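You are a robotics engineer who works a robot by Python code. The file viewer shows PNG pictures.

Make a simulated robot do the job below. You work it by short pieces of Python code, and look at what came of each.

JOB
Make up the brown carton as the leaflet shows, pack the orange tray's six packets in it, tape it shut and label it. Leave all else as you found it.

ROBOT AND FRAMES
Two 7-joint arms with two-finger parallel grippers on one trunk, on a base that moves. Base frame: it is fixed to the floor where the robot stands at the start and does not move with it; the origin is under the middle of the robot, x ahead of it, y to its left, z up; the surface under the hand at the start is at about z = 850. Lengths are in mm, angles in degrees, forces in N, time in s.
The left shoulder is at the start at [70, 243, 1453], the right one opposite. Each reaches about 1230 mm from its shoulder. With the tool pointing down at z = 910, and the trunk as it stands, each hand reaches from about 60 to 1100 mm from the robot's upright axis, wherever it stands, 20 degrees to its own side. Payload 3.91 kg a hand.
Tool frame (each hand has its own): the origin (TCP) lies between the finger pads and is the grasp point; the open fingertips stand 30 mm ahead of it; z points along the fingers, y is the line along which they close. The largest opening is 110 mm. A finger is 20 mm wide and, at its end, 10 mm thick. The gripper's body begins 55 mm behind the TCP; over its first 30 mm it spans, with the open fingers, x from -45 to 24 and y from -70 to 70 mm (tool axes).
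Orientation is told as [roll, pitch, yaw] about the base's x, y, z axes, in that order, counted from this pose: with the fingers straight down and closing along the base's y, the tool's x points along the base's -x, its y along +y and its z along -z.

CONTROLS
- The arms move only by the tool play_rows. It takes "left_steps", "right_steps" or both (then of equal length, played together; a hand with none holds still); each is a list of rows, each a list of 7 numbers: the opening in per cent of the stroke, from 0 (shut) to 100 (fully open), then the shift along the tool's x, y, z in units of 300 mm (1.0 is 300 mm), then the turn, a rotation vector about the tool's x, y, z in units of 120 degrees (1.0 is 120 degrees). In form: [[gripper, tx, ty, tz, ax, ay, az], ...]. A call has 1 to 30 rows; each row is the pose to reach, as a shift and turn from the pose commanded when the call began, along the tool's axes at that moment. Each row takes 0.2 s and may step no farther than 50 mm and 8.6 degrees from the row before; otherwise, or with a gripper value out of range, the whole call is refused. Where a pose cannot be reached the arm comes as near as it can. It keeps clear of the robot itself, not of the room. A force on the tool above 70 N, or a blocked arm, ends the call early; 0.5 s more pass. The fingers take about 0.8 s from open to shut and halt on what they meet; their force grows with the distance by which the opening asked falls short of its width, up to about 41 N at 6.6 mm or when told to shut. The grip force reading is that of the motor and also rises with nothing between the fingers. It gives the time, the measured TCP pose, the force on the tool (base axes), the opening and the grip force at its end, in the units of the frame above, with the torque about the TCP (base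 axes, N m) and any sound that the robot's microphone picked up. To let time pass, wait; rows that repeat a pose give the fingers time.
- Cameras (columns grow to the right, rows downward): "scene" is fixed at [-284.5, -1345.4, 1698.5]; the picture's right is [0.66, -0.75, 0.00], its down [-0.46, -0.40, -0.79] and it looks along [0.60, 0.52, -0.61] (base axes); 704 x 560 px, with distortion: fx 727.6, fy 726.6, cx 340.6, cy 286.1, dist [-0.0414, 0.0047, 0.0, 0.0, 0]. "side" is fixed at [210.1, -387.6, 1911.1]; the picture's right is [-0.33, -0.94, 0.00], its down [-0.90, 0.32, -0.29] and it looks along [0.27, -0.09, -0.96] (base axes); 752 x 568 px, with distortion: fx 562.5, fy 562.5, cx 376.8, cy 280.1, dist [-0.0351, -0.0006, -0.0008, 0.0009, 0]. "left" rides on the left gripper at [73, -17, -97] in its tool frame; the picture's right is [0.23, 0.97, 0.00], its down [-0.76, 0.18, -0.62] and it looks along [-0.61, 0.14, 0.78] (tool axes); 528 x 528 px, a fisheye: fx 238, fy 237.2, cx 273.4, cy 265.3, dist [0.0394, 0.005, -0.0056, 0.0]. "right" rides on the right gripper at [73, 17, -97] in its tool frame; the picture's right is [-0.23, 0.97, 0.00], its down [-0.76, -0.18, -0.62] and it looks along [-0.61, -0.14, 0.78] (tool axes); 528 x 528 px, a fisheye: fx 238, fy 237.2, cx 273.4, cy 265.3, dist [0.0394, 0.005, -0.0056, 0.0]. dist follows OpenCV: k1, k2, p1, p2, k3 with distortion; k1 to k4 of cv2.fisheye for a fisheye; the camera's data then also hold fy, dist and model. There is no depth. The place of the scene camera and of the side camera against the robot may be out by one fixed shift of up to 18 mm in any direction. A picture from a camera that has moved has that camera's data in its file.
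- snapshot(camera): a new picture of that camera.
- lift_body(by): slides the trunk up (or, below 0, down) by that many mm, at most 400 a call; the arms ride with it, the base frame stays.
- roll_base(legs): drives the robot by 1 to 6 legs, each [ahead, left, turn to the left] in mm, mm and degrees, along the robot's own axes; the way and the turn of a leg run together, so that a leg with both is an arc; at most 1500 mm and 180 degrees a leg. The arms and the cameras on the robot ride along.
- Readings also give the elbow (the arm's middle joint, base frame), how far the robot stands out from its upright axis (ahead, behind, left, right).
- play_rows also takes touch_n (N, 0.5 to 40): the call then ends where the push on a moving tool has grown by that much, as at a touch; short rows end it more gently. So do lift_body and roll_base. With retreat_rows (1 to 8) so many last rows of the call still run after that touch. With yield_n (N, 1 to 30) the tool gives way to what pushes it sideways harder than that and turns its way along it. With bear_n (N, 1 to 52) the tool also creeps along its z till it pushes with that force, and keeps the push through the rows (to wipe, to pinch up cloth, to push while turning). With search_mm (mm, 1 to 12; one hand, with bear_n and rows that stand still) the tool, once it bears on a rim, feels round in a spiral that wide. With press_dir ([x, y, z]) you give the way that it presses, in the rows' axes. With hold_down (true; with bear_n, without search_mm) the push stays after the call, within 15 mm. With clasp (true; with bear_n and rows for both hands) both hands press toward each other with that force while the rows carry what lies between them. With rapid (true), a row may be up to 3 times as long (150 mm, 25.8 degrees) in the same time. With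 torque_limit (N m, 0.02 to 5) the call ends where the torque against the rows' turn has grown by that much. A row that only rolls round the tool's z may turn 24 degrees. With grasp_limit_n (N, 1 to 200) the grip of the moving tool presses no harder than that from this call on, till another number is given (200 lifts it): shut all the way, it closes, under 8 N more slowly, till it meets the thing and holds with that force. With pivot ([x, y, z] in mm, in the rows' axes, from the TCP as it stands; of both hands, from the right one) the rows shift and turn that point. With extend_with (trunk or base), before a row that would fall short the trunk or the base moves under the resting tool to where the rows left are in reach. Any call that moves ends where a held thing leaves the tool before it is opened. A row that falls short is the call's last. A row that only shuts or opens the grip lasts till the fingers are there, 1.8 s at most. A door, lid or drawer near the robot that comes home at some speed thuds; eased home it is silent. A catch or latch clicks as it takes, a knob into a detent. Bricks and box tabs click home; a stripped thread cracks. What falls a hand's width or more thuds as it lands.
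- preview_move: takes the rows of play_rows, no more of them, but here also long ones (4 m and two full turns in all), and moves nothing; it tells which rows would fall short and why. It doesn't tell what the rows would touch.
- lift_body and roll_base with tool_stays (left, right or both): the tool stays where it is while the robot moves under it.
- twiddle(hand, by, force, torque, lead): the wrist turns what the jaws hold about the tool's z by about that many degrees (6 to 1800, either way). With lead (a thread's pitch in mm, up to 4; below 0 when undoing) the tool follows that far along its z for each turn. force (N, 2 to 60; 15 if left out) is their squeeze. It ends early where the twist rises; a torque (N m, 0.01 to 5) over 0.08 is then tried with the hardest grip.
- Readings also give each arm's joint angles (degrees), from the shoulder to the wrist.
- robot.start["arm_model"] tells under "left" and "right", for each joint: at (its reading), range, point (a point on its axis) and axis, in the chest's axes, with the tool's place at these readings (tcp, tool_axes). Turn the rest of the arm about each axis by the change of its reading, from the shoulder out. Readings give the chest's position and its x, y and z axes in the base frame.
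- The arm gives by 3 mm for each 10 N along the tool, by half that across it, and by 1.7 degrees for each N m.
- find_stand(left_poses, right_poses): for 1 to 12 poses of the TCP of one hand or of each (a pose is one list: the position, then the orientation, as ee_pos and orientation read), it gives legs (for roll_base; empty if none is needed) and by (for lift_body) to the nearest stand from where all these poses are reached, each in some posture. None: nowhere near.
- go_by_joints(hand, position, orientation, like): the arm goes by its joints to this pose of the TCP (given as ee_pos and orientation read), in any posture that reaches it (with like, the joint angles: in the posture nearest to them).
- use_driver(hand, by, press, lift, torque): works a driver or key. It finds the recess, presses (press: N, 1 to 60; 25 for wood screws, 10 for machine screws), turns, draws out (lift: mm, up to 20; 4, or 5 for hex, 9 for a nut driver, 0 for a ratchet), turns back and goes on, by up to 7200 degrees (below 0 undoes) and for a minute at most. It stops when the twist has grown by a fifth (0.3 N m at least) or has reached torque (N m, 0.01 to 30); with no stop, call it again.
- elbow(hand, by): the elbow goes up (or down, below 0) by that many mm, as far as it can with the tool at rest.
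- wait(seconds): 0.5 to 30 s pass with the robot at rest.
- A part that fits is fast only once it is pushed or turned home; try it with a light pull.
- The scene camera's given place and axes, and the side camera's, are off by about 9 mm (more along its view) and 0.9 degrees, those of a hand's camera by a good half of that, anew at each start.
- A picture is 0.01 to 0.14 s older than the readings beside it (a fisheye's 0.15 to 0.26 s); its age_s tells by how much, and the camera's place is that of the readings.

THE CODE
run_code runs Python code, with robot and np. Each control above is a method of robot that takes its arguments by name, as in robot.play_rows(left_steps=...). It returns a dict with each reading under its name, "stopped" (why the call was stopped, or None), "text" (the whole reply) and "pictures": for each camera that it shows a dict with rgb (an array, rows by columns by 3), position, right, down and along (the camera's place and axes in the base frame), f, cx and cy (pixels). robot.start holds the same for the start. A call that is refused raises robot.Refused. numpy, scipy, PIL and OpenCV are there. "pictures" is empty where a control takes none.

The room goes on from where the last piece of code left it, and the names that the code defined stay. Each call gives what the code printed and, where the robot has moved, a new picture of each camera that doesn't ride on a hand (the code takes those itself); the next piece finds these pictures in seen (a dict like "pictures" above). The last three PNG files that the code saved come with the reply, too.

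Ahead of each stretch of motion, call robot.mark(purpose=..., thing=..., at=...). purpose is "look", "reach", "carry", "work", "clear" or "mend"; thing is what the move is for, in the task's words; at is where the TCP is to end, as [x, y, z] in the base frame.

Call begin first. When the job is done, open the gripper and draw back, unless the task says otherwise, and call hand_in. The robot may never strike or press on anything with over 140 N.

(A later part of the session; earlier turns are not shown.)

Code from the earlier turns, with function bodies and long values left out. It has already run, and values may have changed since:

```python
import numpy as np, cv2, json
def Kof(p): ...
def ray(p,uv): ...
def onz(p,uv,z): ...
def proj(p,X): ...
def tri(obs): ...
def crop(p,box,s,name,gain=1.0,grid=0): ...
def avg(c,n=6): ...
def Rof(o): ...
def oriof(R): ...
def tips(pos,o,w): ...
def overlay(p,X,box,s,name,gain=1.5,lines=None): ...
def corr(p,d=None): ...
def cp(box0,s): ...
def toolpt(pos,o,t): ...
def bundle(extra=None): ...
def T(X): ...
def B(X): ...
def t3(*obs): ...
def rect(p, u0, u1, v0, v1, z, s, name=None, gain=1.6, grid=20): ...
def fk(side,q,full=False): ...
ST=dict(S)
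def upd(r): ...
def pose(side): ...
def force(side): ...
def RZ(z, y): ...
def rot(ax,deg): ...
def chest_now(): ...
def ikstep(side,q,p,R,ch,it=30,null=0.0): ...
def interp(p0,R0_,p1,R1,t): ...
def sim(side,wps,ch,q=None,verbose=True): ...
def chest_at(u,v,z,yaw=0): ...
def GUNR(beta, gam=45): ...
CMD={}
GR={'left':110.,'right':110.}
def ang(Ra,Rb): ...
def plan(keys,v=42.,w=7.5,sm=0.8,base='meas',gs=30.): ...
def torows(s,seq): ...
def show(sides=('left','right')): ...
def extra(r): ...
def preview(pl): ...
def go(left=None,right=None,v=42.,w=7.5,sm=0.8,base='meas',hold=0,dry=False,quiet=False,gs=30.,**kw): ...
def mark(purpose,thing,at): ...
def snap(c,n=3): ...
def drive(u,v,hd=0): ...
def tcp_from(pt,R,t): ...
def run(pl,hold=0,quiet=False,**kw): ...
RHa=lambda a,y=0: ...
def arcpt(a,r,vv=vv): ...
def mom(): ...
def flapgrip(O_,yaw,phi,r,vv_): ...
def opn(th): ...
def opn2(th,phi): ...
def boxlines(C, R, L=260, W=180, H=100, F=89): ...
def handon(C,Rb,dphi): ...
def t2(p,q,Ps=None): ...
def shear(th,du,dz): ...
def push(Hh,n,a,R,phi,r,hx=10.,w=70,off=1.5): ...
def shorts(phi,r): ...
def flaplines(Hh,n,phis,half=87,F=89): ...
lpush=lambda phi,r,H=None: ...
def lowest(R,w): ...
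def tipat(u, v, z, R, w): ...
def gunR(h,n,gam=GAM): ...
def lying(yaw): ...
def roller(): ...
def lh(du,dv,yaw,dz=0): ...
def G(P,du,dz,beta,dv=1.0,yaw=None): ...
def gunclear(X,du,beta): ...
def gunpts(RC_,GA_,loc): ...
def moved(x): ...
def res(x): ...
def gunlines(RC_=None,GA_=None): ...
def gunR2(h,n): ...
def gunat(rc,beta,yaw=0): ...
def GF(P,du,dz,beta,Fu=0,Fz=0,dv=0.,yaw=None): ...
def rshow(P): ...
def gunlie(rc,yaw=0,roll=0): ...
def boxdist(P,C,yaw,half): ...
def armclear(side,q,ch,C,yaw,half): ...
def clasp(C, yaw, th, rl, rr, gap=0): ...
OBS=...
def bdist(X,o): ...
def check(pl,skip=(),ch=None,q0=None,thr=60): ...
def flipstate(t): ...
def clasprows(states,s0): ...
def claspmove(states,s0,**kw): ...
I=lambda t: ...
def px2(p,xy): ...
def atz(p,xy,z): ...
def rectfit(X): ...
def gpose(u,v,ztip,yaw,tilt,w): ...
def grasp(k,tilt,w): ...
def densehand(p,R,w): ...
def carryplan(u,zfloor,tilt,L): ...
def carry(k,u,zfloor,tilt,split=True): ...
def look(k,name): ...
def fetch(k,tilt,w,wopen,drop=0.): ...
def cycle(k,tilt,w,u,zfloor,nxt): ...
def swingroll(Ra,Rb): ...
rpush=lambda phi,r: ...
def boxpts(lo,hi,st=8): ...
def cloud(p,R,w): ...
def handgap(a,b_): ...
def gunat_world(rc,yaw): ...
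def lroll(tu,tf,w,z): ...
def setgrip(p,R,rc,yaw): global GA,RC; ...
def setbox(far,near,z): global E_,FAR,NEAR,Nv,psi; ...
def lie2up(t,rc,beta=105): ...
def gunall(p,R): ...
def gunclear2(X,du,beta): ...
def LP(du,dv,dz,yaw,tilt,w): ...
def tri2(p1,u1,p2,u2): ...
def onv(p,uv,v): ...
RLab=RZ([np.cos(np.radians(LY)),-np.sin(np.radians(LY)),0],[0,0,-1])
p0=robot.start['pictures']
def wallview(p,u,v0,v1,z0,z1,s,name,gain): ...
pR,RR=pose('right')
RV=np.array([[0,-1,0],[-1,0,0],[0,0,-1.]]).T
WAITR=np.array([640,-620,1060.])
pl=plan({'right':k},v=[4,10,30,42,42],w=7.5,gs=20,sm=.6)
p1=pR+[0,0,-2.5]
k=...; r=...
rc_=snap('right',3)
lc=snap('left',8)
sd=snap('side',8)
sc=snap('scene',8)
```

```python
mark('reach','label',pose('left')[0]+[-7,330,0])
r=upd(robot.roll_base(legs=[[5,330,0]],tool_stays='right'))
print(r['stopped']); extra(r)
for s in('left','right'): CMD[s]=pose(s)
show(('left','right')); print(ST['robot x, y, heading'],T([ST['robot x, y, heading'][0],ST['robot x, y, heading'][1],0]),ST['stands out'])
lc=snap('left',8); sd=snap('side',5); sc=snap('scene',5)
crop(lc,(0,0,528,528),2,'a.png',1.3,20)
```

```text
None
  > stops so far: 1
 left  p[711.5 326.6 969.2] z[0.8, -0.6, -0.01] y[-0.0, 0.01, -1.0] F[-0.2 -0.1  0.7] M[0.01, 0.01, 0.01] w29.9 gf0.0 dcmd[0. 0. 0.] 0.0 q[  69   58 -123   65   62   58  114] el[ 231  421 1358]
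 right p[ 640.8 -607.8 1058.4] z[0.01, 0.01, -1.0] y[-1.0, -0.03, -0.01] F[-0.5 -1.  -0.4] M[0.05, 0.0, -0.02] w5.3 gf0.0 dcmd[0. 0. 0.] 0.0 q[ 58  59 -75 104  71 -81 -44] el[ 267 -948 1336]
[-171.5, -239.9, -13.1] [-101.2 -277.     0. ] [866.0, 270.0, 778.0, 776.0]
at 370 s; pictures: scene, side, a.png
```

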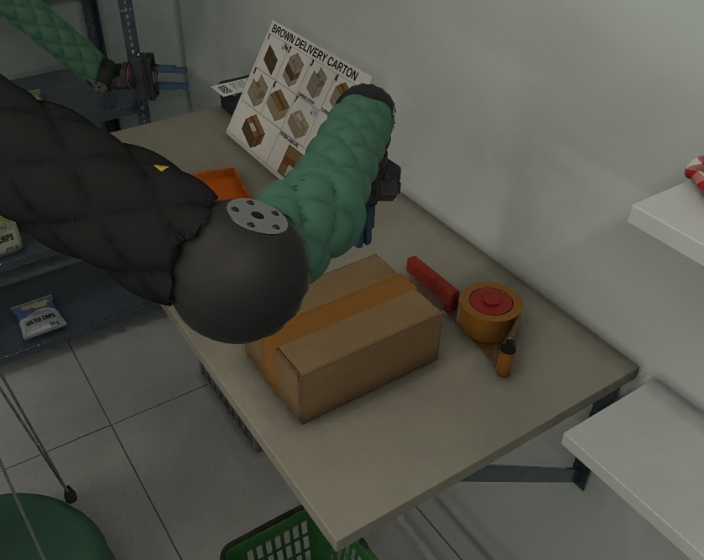

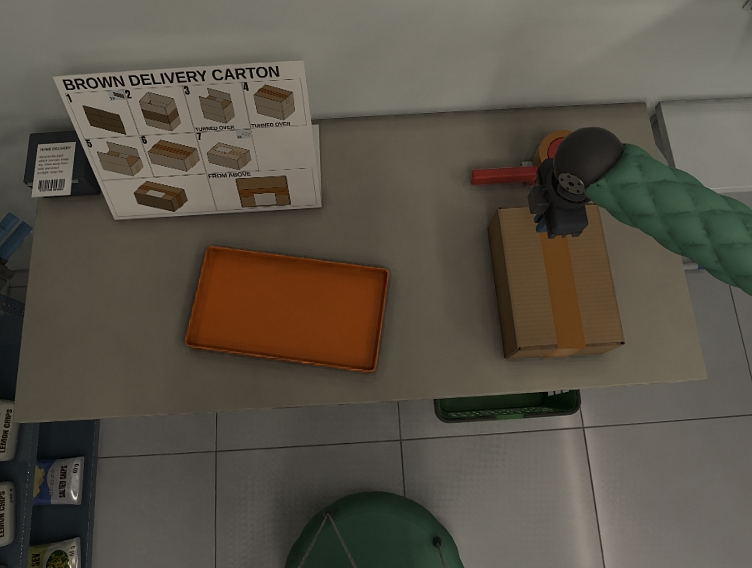

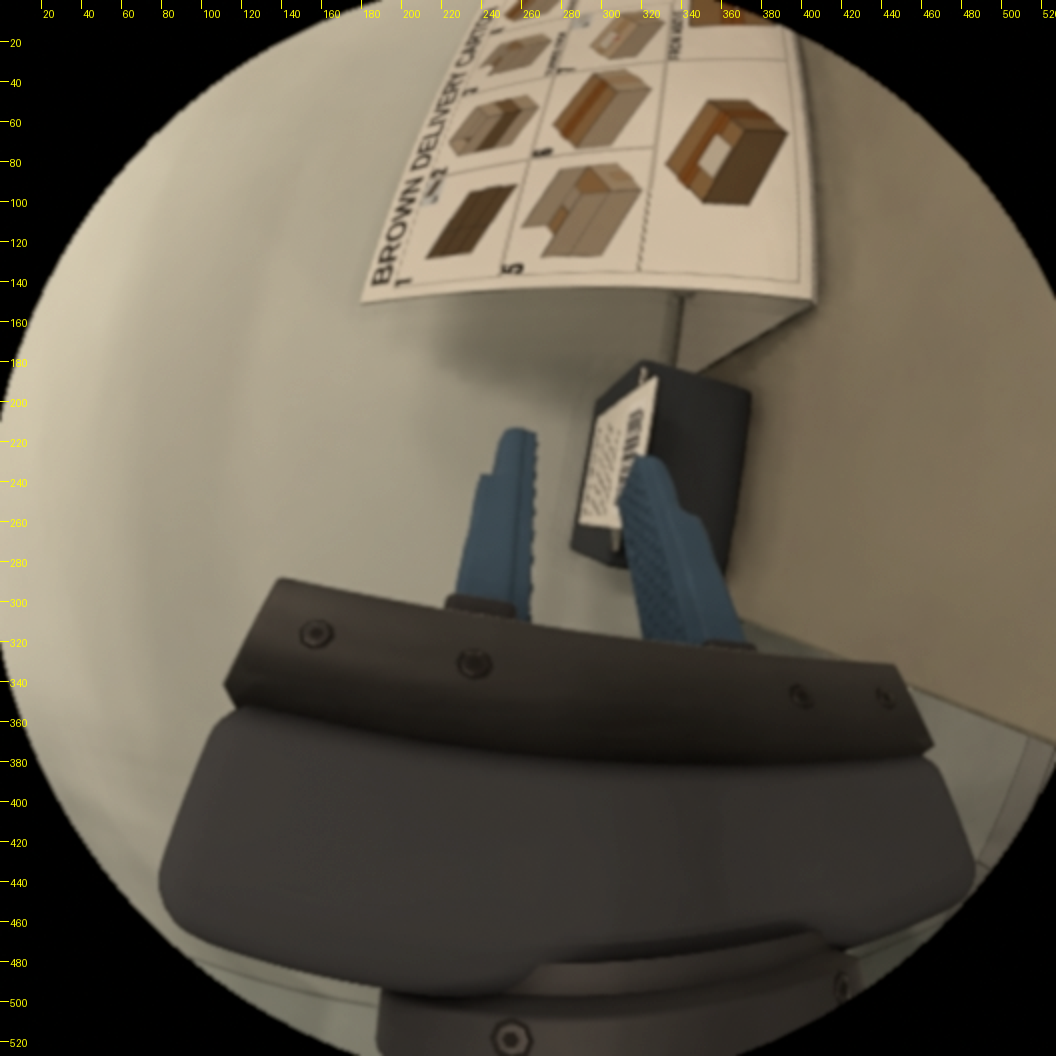

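```python
LC=np.array([[801,321,927],[801,244,927],[915.5,245,927],[916,322,927.]])
ln=[(0,1),(1,2),(2,3),(3,0)]
overlay(lc,B(LC),(270,170,390,300),8,'a.png',1.5,ln)
overlay(sd,B(LC),(10,120,110,220),9,'b.png',1.5,ln)
overlay(sc,B(LC),(195,60,275,125),12,'c.png',1.6,ln)
```

```text
at 370 s; pictures: a.png, b.png, c.png
```

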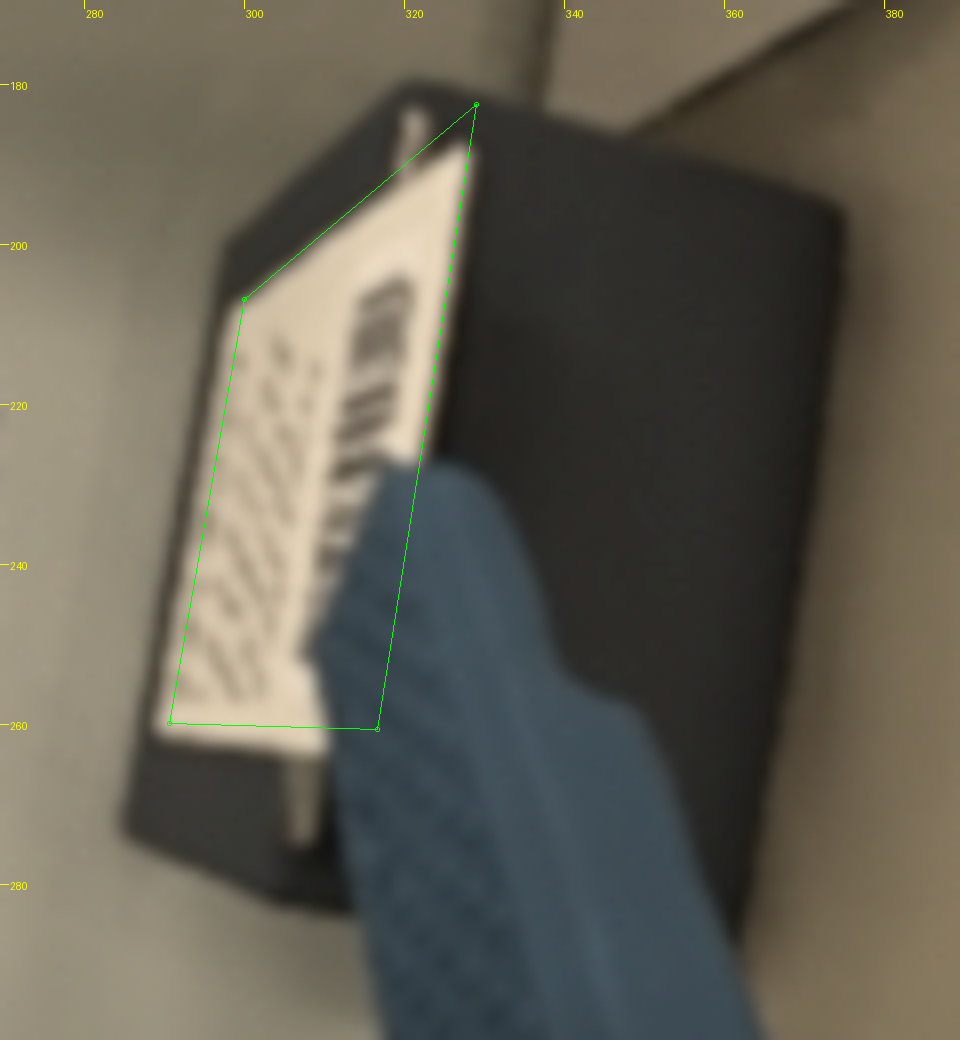

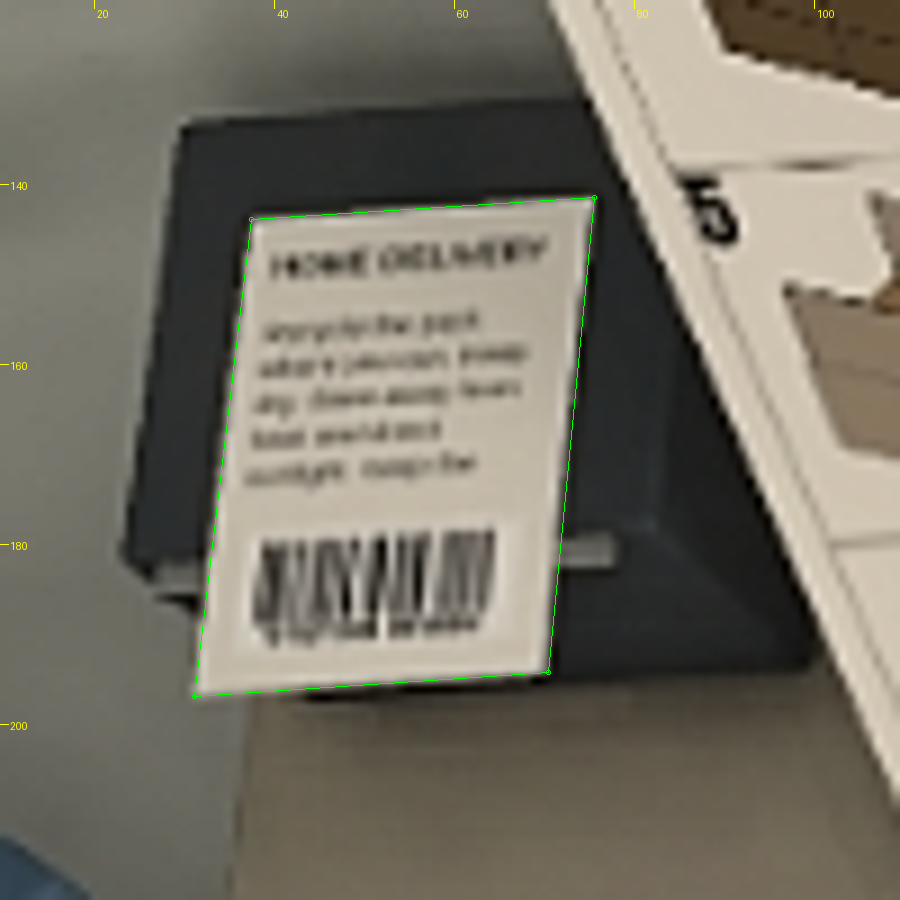

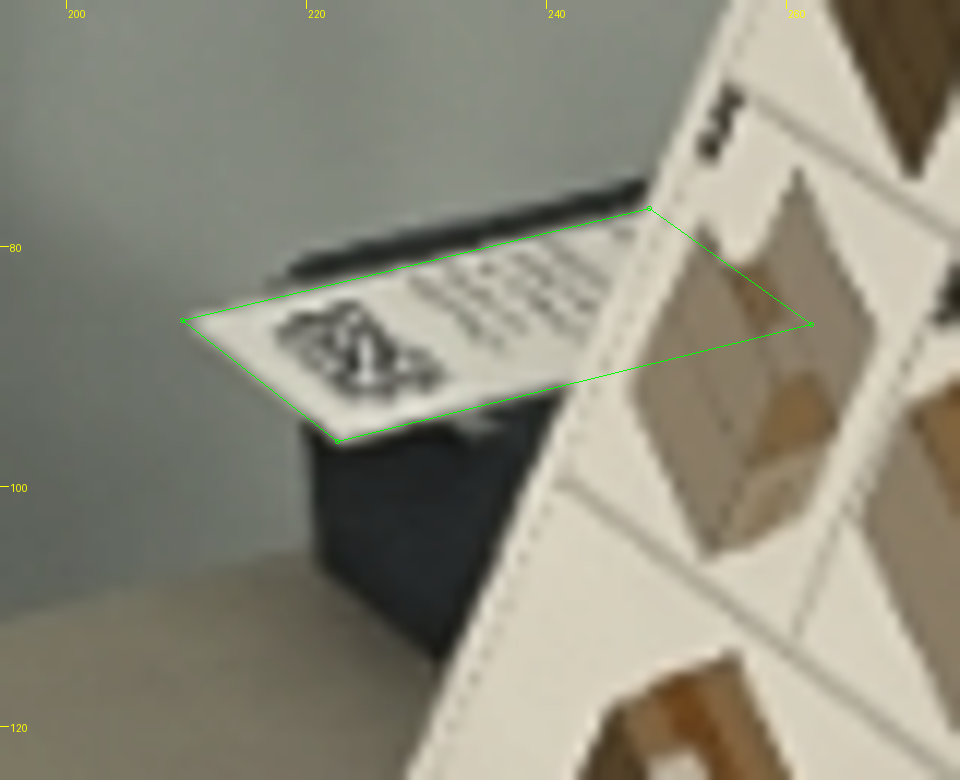

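```python
uvs=proj(sd,B(LC)); uvc=proj(sc,B(LC))
L={1:(328.8,186.3),2:(298.3,207.3),3:(288.5,261.3)}
for i,u in L.items(): print(i,tri2(lc,u,sd,uvs[i]).round(1),tri2(lc,u,sc,uvc[i]).round(1))
# dispenser front-bottom-right corner, bar ends
print('bottom corner',T(onz(lc,[(375.5,195.5)],850)),T(onz(sd,[(100,193.5)],850)), tri2(lc,(375.5,195.5),sd,(100,193.5)))
print('bar right end',tri2(lc,(321.3,183),sd,(78,180.7)),'bar left end',tri2(lc,(307,275),sd,(26,184)))
print('top right front',tri2(lc,(320,179.5),sd,(82.3,177.5)))
pl_,Rl_=pose('left'); w=ST['left_grip_width']
F=np.array([[x,s*(w/2+t),30] for s in(-1,1) for x,t in((-10,0),(10,0),(10,10),(-10,10))]+[[x,s*(w/2),-20] for s in(-1,1) for x in(-10,10)])
overlay(lc,B(pl_+F@Rl_.T),(220,190,390,330),6,'a.png',1.8,[(0,1),(1,2),(2,3),(3,0),(4,5),(5,6),(6,7),(7,4),(0,8),(1,9),(4,10),(5,11)])
print(T(lc['position']))
```

```text
1 [802.8 246.2 925.3] [802.5 247.1 925.9]
2 [915.3 245.3 928.6] [915.9 245.6 928.1]
3 [915.9 323.  928.7] [917.  323.8 928. ]
bottom corner [[843.6 225.5 850. ]] [[837.5 226.1 850. ]] [838.  226.6 851.8]
bar right end [830.5 233.9 925.2] bar left end [830.6 336.2 924.9]
top right front [837.5 226.9 924.8]
[590.  329.7 996.4]
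at 370 s; pictures: a.png
```

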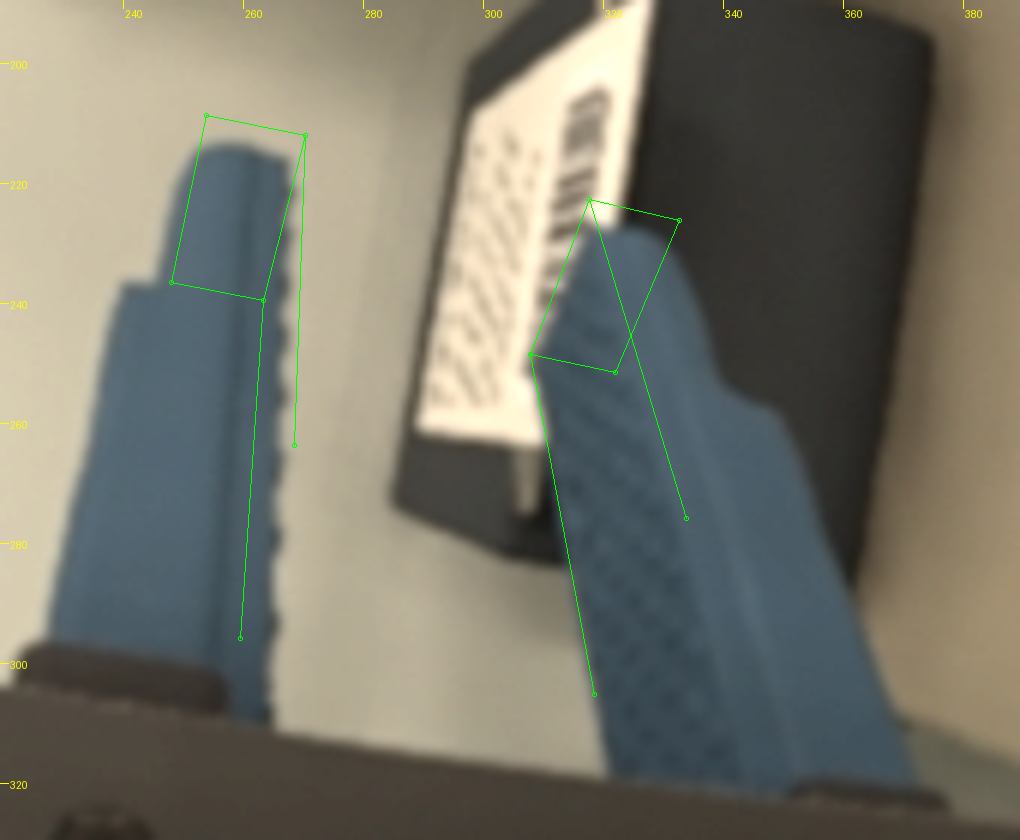

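```python
OBS['disp']=(np.array([895.,285,887.]),0,np.array([58.,59,38.]))
OBS['bar']=(np.array([833.,285,923.]),0,np.array([4.5,52,2.5]))
RG=rot(RLab[:,0],0)@RLab
# pitch the fingers 2.5 deg down
for sg in(1,-1):
    Rt=rot(RLab[:,0],2.5*sg)@RLab
    if Rt[2,2]<0: RG=Rt
print(RG.round(3))
TIP=np.array([817.5,306.5,926.3]); PG=TIP-30*RG[:,2]
k=[(PG+[-42,2,7],RG,28),(PG+[-14,0,1.5],RG,26),(PG,RG,24)]
pl=plan({'left':k},v=[26,14,8],sm=.6)
o=check(pl); print(preview(pl)['text'])
for q in pl['left']: print(q[0].round(1),round(q[2]))
```

```text
[[-0.6 -0.   0.8]
 [-0.8  0.  -0.6]
 [-0.  -1.  -0. ]]
left rows 8 ikerr 0 q [  64   44 -124   42   61   62  125] elbow [ 307.  342. 1292.] {'table/hand': (10, 7), 'rack/arm': (47, 0), 'rack/hand': (29, 2), 'disp/hand': (14, 7), 'bar/hand': (17, 7)}
preview 8 rows: every row is in reach
every row is in reach
[716.6 326.7 964.8] 30
[732.  326.8 951.7] 29
[749.5 326.7 938.2] 28
[763.9 326.1 932.3] 27
[776.2 325.3 929.9] 26
[785.5 325.  928.5] 25
[791.8 325.  927.8] 24
[793.9 325.  927.6] 24
at 370 s; pictures: scene, side
```

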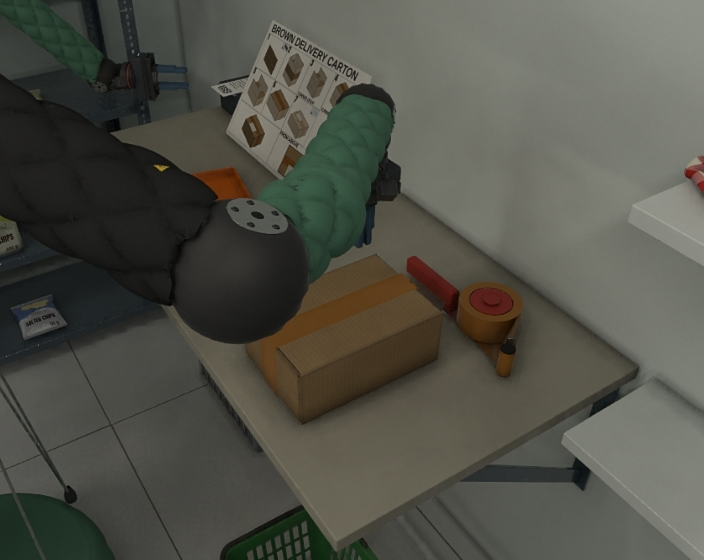

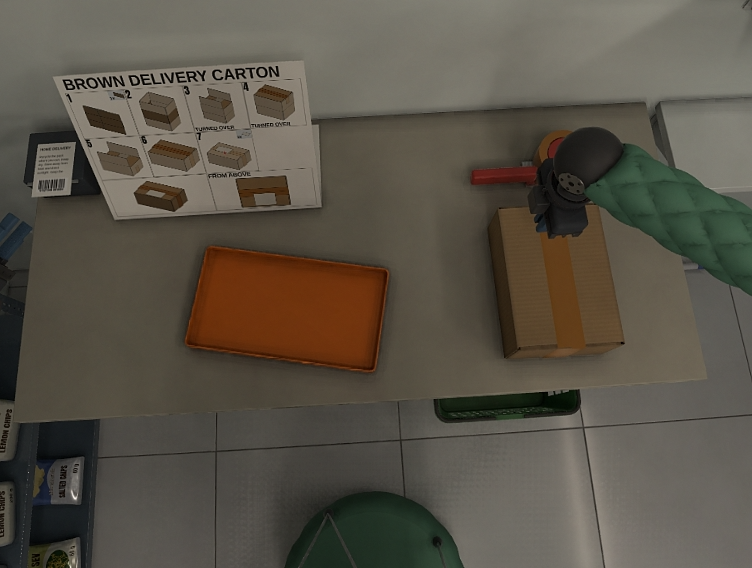

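```python
mark('reach','label',PG)
r=run(pl)
lc=snap('left',8); sd=snap('side',5); sc=snap('scene',5)
LC=np.array([[803,323.5,926],[802.6,246.5,925.6],[915.5,245.5,928],[916,323.3,928.]])
overlay(lc,B(LC),(200,110,400,340),5,'a.png',1.4,ln)
overlay(sd,B(LC),(0,120,110,230),8,'b.png',1.5,ln)
overlay(sc,B(LC),(150,50,275,135),8,'c.png',1.6,ln)
```

```text
> left joints allow a turn about the tool's z of: [310.0, -40.0]
  > stops so far: 1
t 372.3 rows 8
 left  p[796.6 323.6 925.7] z[0.79, -0.62, -0.04] y[-0.03, 0.03, -1.0] F[ 0.1  0.1 -0.2] M[-0.02, 0.0, 0.0] w25.1 gf0.1 dcmd[ 2.7 -1.3 -1.9] 0.1 q[  64   45 -123   44   61   62  125] el[ 301  342 1297]
at 372 s; pictures: scene, side, a.png, b.png, c.png
```

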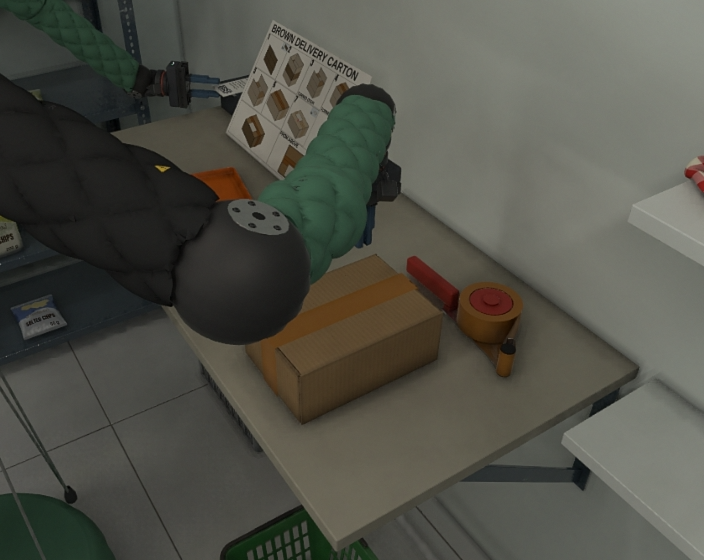

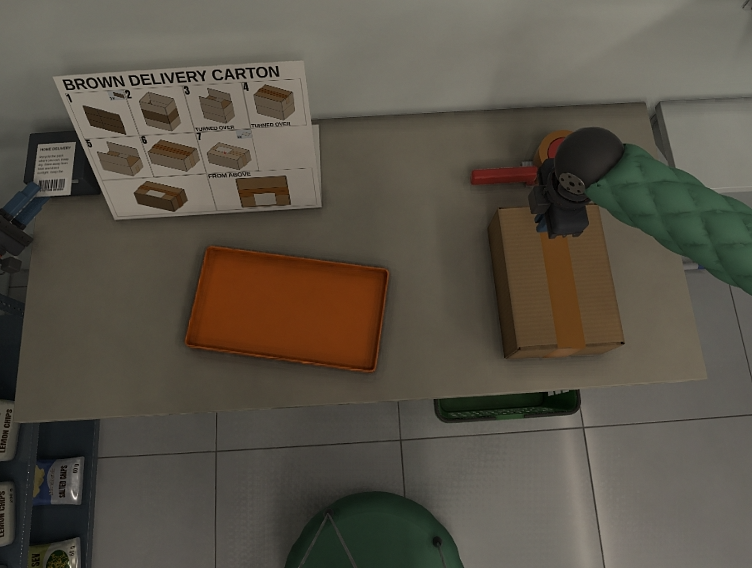

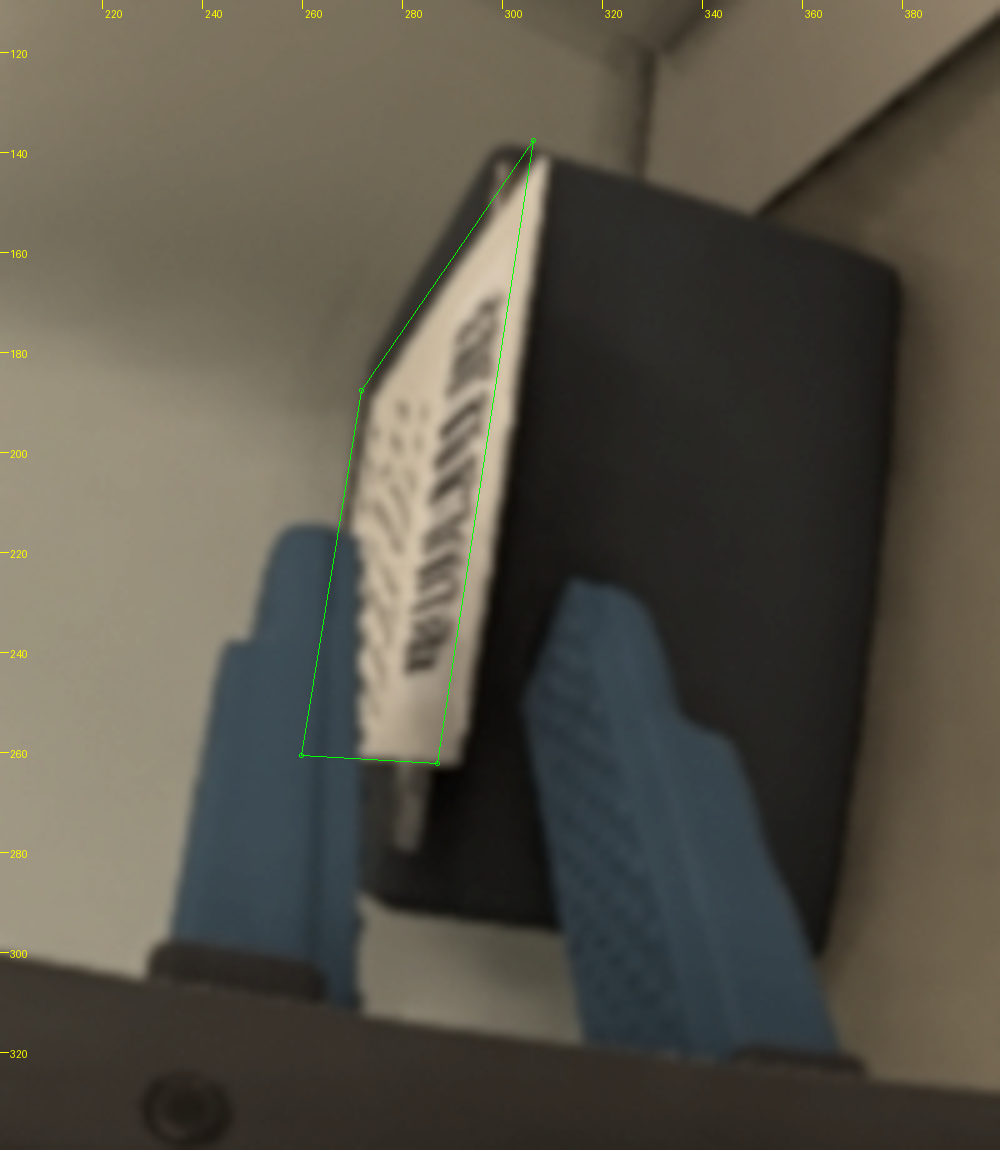

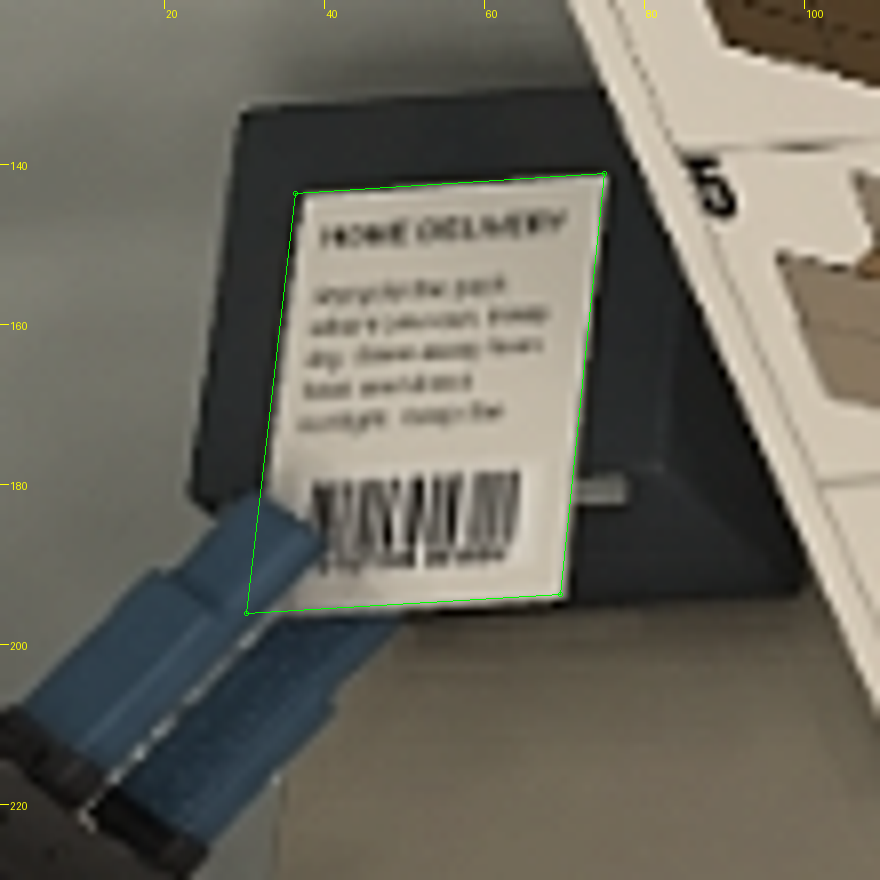

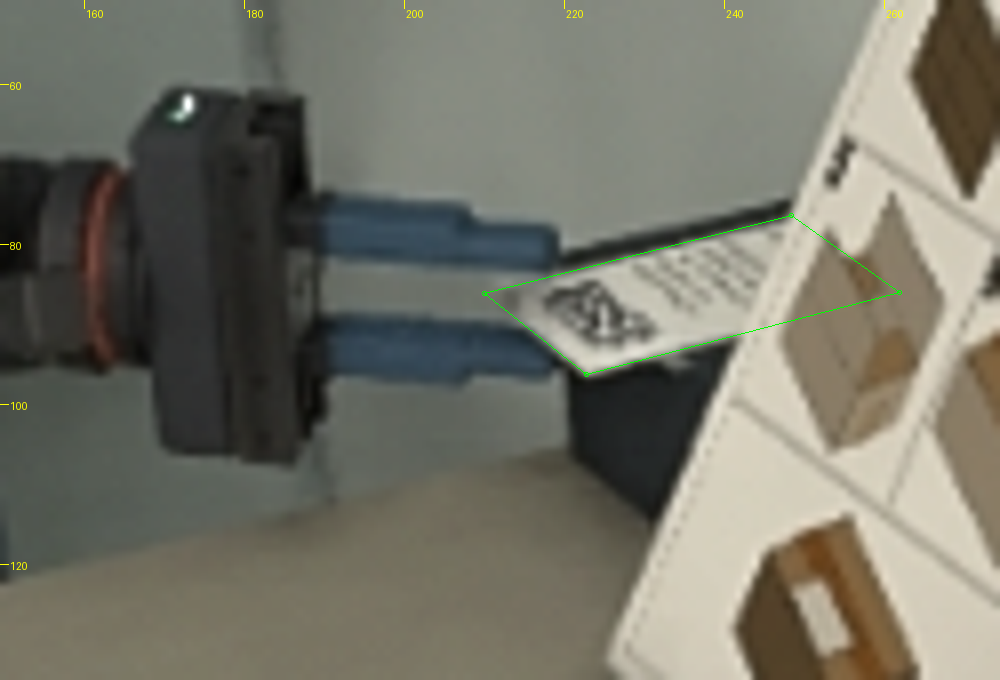

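```python
mark('reach','label',PG)
pc,Rc=CMD['left']
r=run({'left':[(pc+[-1,0,-0.5],Rc,10),(pc+[-1,0,-0.5],Rc,0),(pc+[-1,0,-0.5],Rc,0)]},grasp_limit_n=200)
lc=snap('left',5); sd=snap('side',3); sc=snap('scene',3)
overlay(lc,B(LC),(200,110,400,340),5,'a.png',1.4,ln)
overlay(sd,B(LC),(0,120,110,230),8,'b.png',1.5,ln)
overlay(sc,B(LC),(150,50,275,135),8,'c.png',1.6,ln)
```

```text
> left_mean force: [-0.85, 0.72, 4.44]
  > right_mean force: [0.47, -0.31, -0.36]
  > left joints allow a turn about the tool's z of: [310.0, -40.0]
  > stops so far: 1
t 373.2 rows 3
 left  p[795.1 323.9 927.3] z[0.79, -0.62, -0.03] y[-0.03, 0.02, -1.0] F[-3.1 -0.3  5.7] M[-0.14, -0.28, 0.17] w0.1 gf40.6 dcmd[ 2.2 -1.1  0.2] 0.5 q[  64   45 -123   44   61   62  124] el[ 301  342 1297]
at 373 s; pictures: scene, side, a.png, b.png, c.png
```

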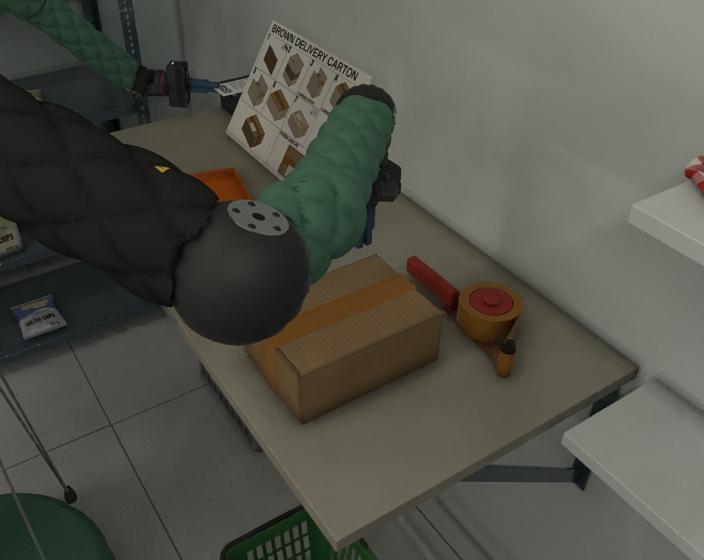

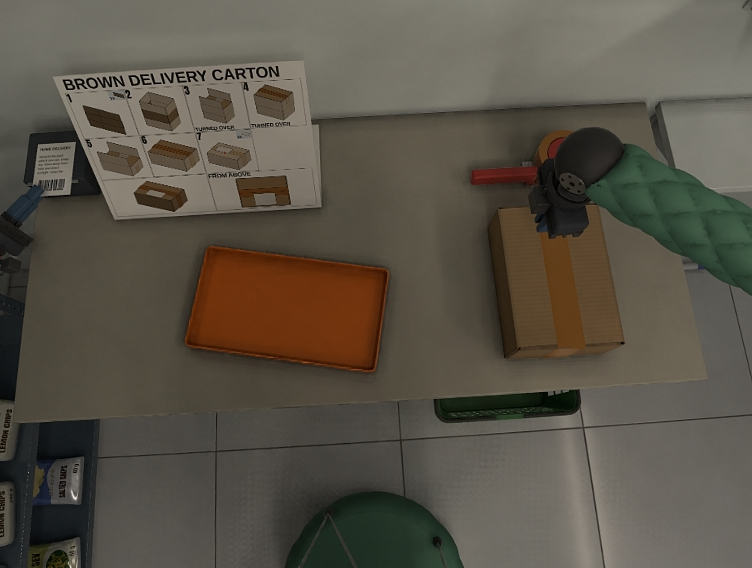

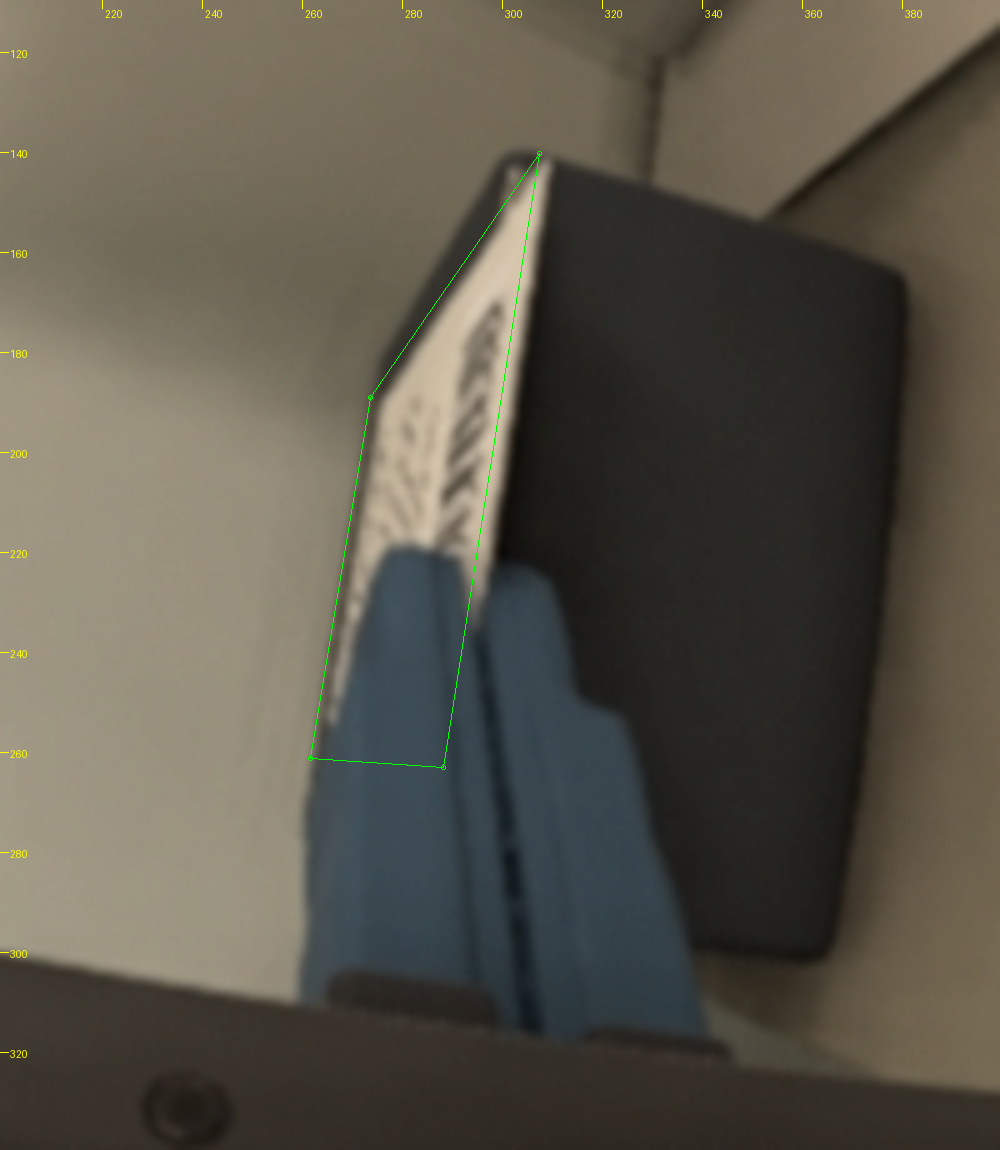

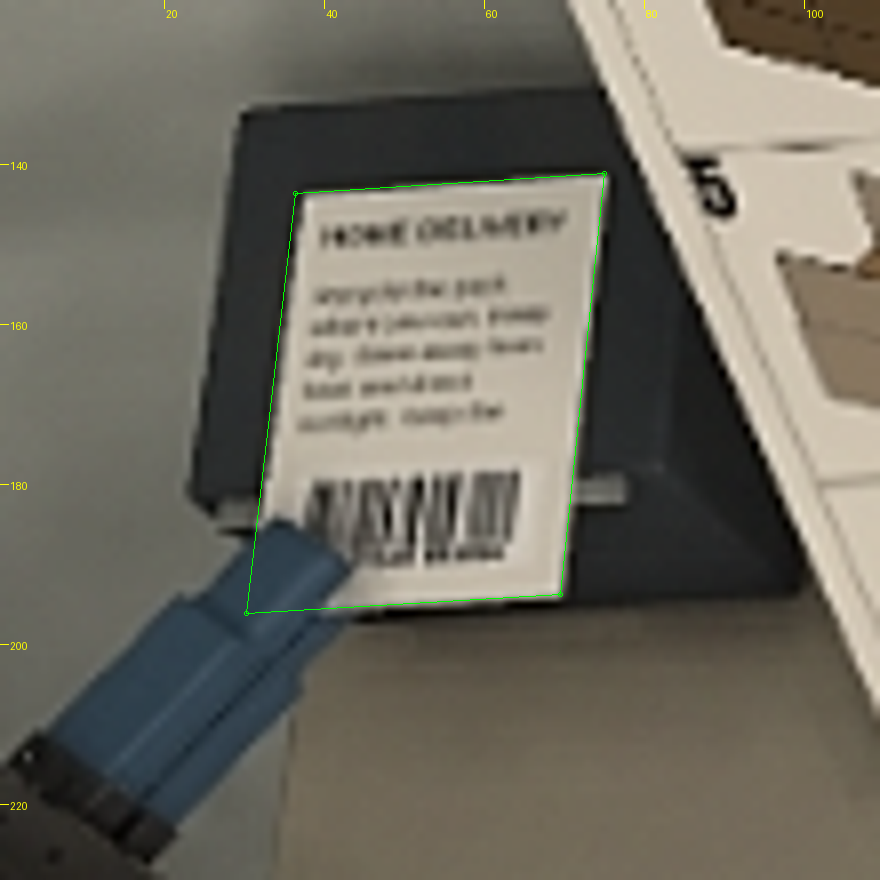

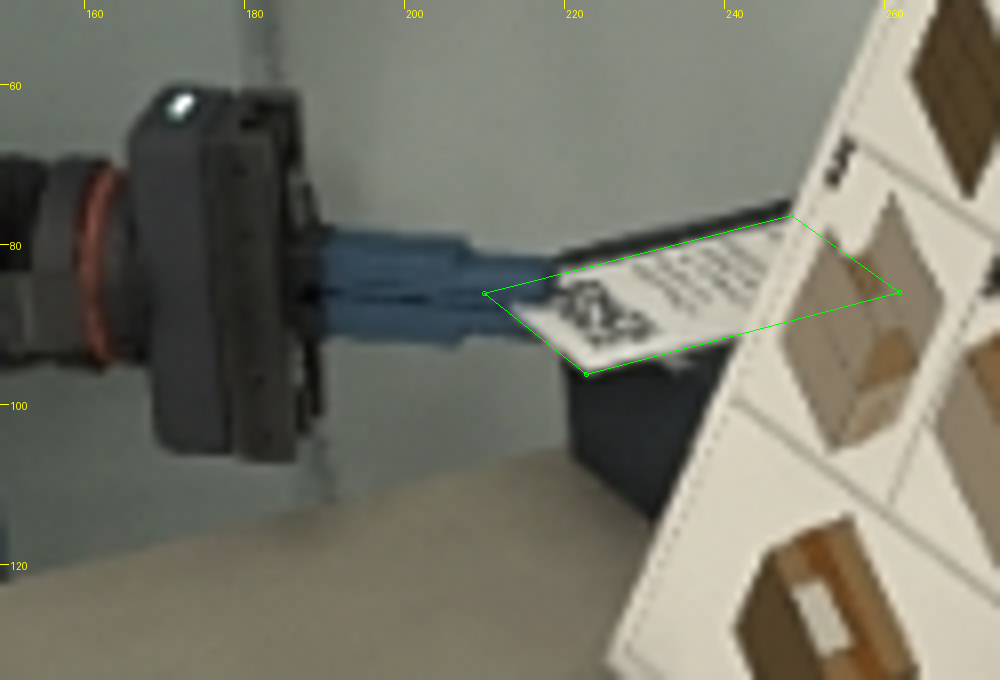

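```python
pc,Rc=CMD['left']
k=[(pc+[-5,0,4],Rc,0),(pc+[-45,-4,18],Rc,0)]
mark('work','peel label off dispenser',k[-1][0])
r=go(left=k,v=[5,5],sm=0,base='cmd',touch_n=20)
lc=snap('left',5); sd=snap('side',3); sc=snap('scene',3)
overlay(lc,B(LC),(200,110,400,340),5,'a.png',1.4,ln)
overlay(sd,B(LC),(0,120,130,250),8,'b.png',1.5,ln)
overlay(sc,B(LC),(130,50,275,135),8,'c.png',1.6,ln)
```

```text
> left joints allow a turn about the tool's z of: [330.0, -50.0]
  > stops so far: 1
t 375.7 rows 10
 left  p[749.2 320.4 945.6] z[0.79, -0.62, -0.04] y[-0.03, 0.02, -1.0] F[-0.1  0.1 -0.4] M[-0.02, 0.03, -0.02] w0.1 gf40.1 dcmd[ 1.4 -0.6  0.5] 0.2 q[  67   52 -123   57   61   59  118] el[ 264  390 1339]
at 376 s; pictures: scene, side, a.png, b.png, c.png
```

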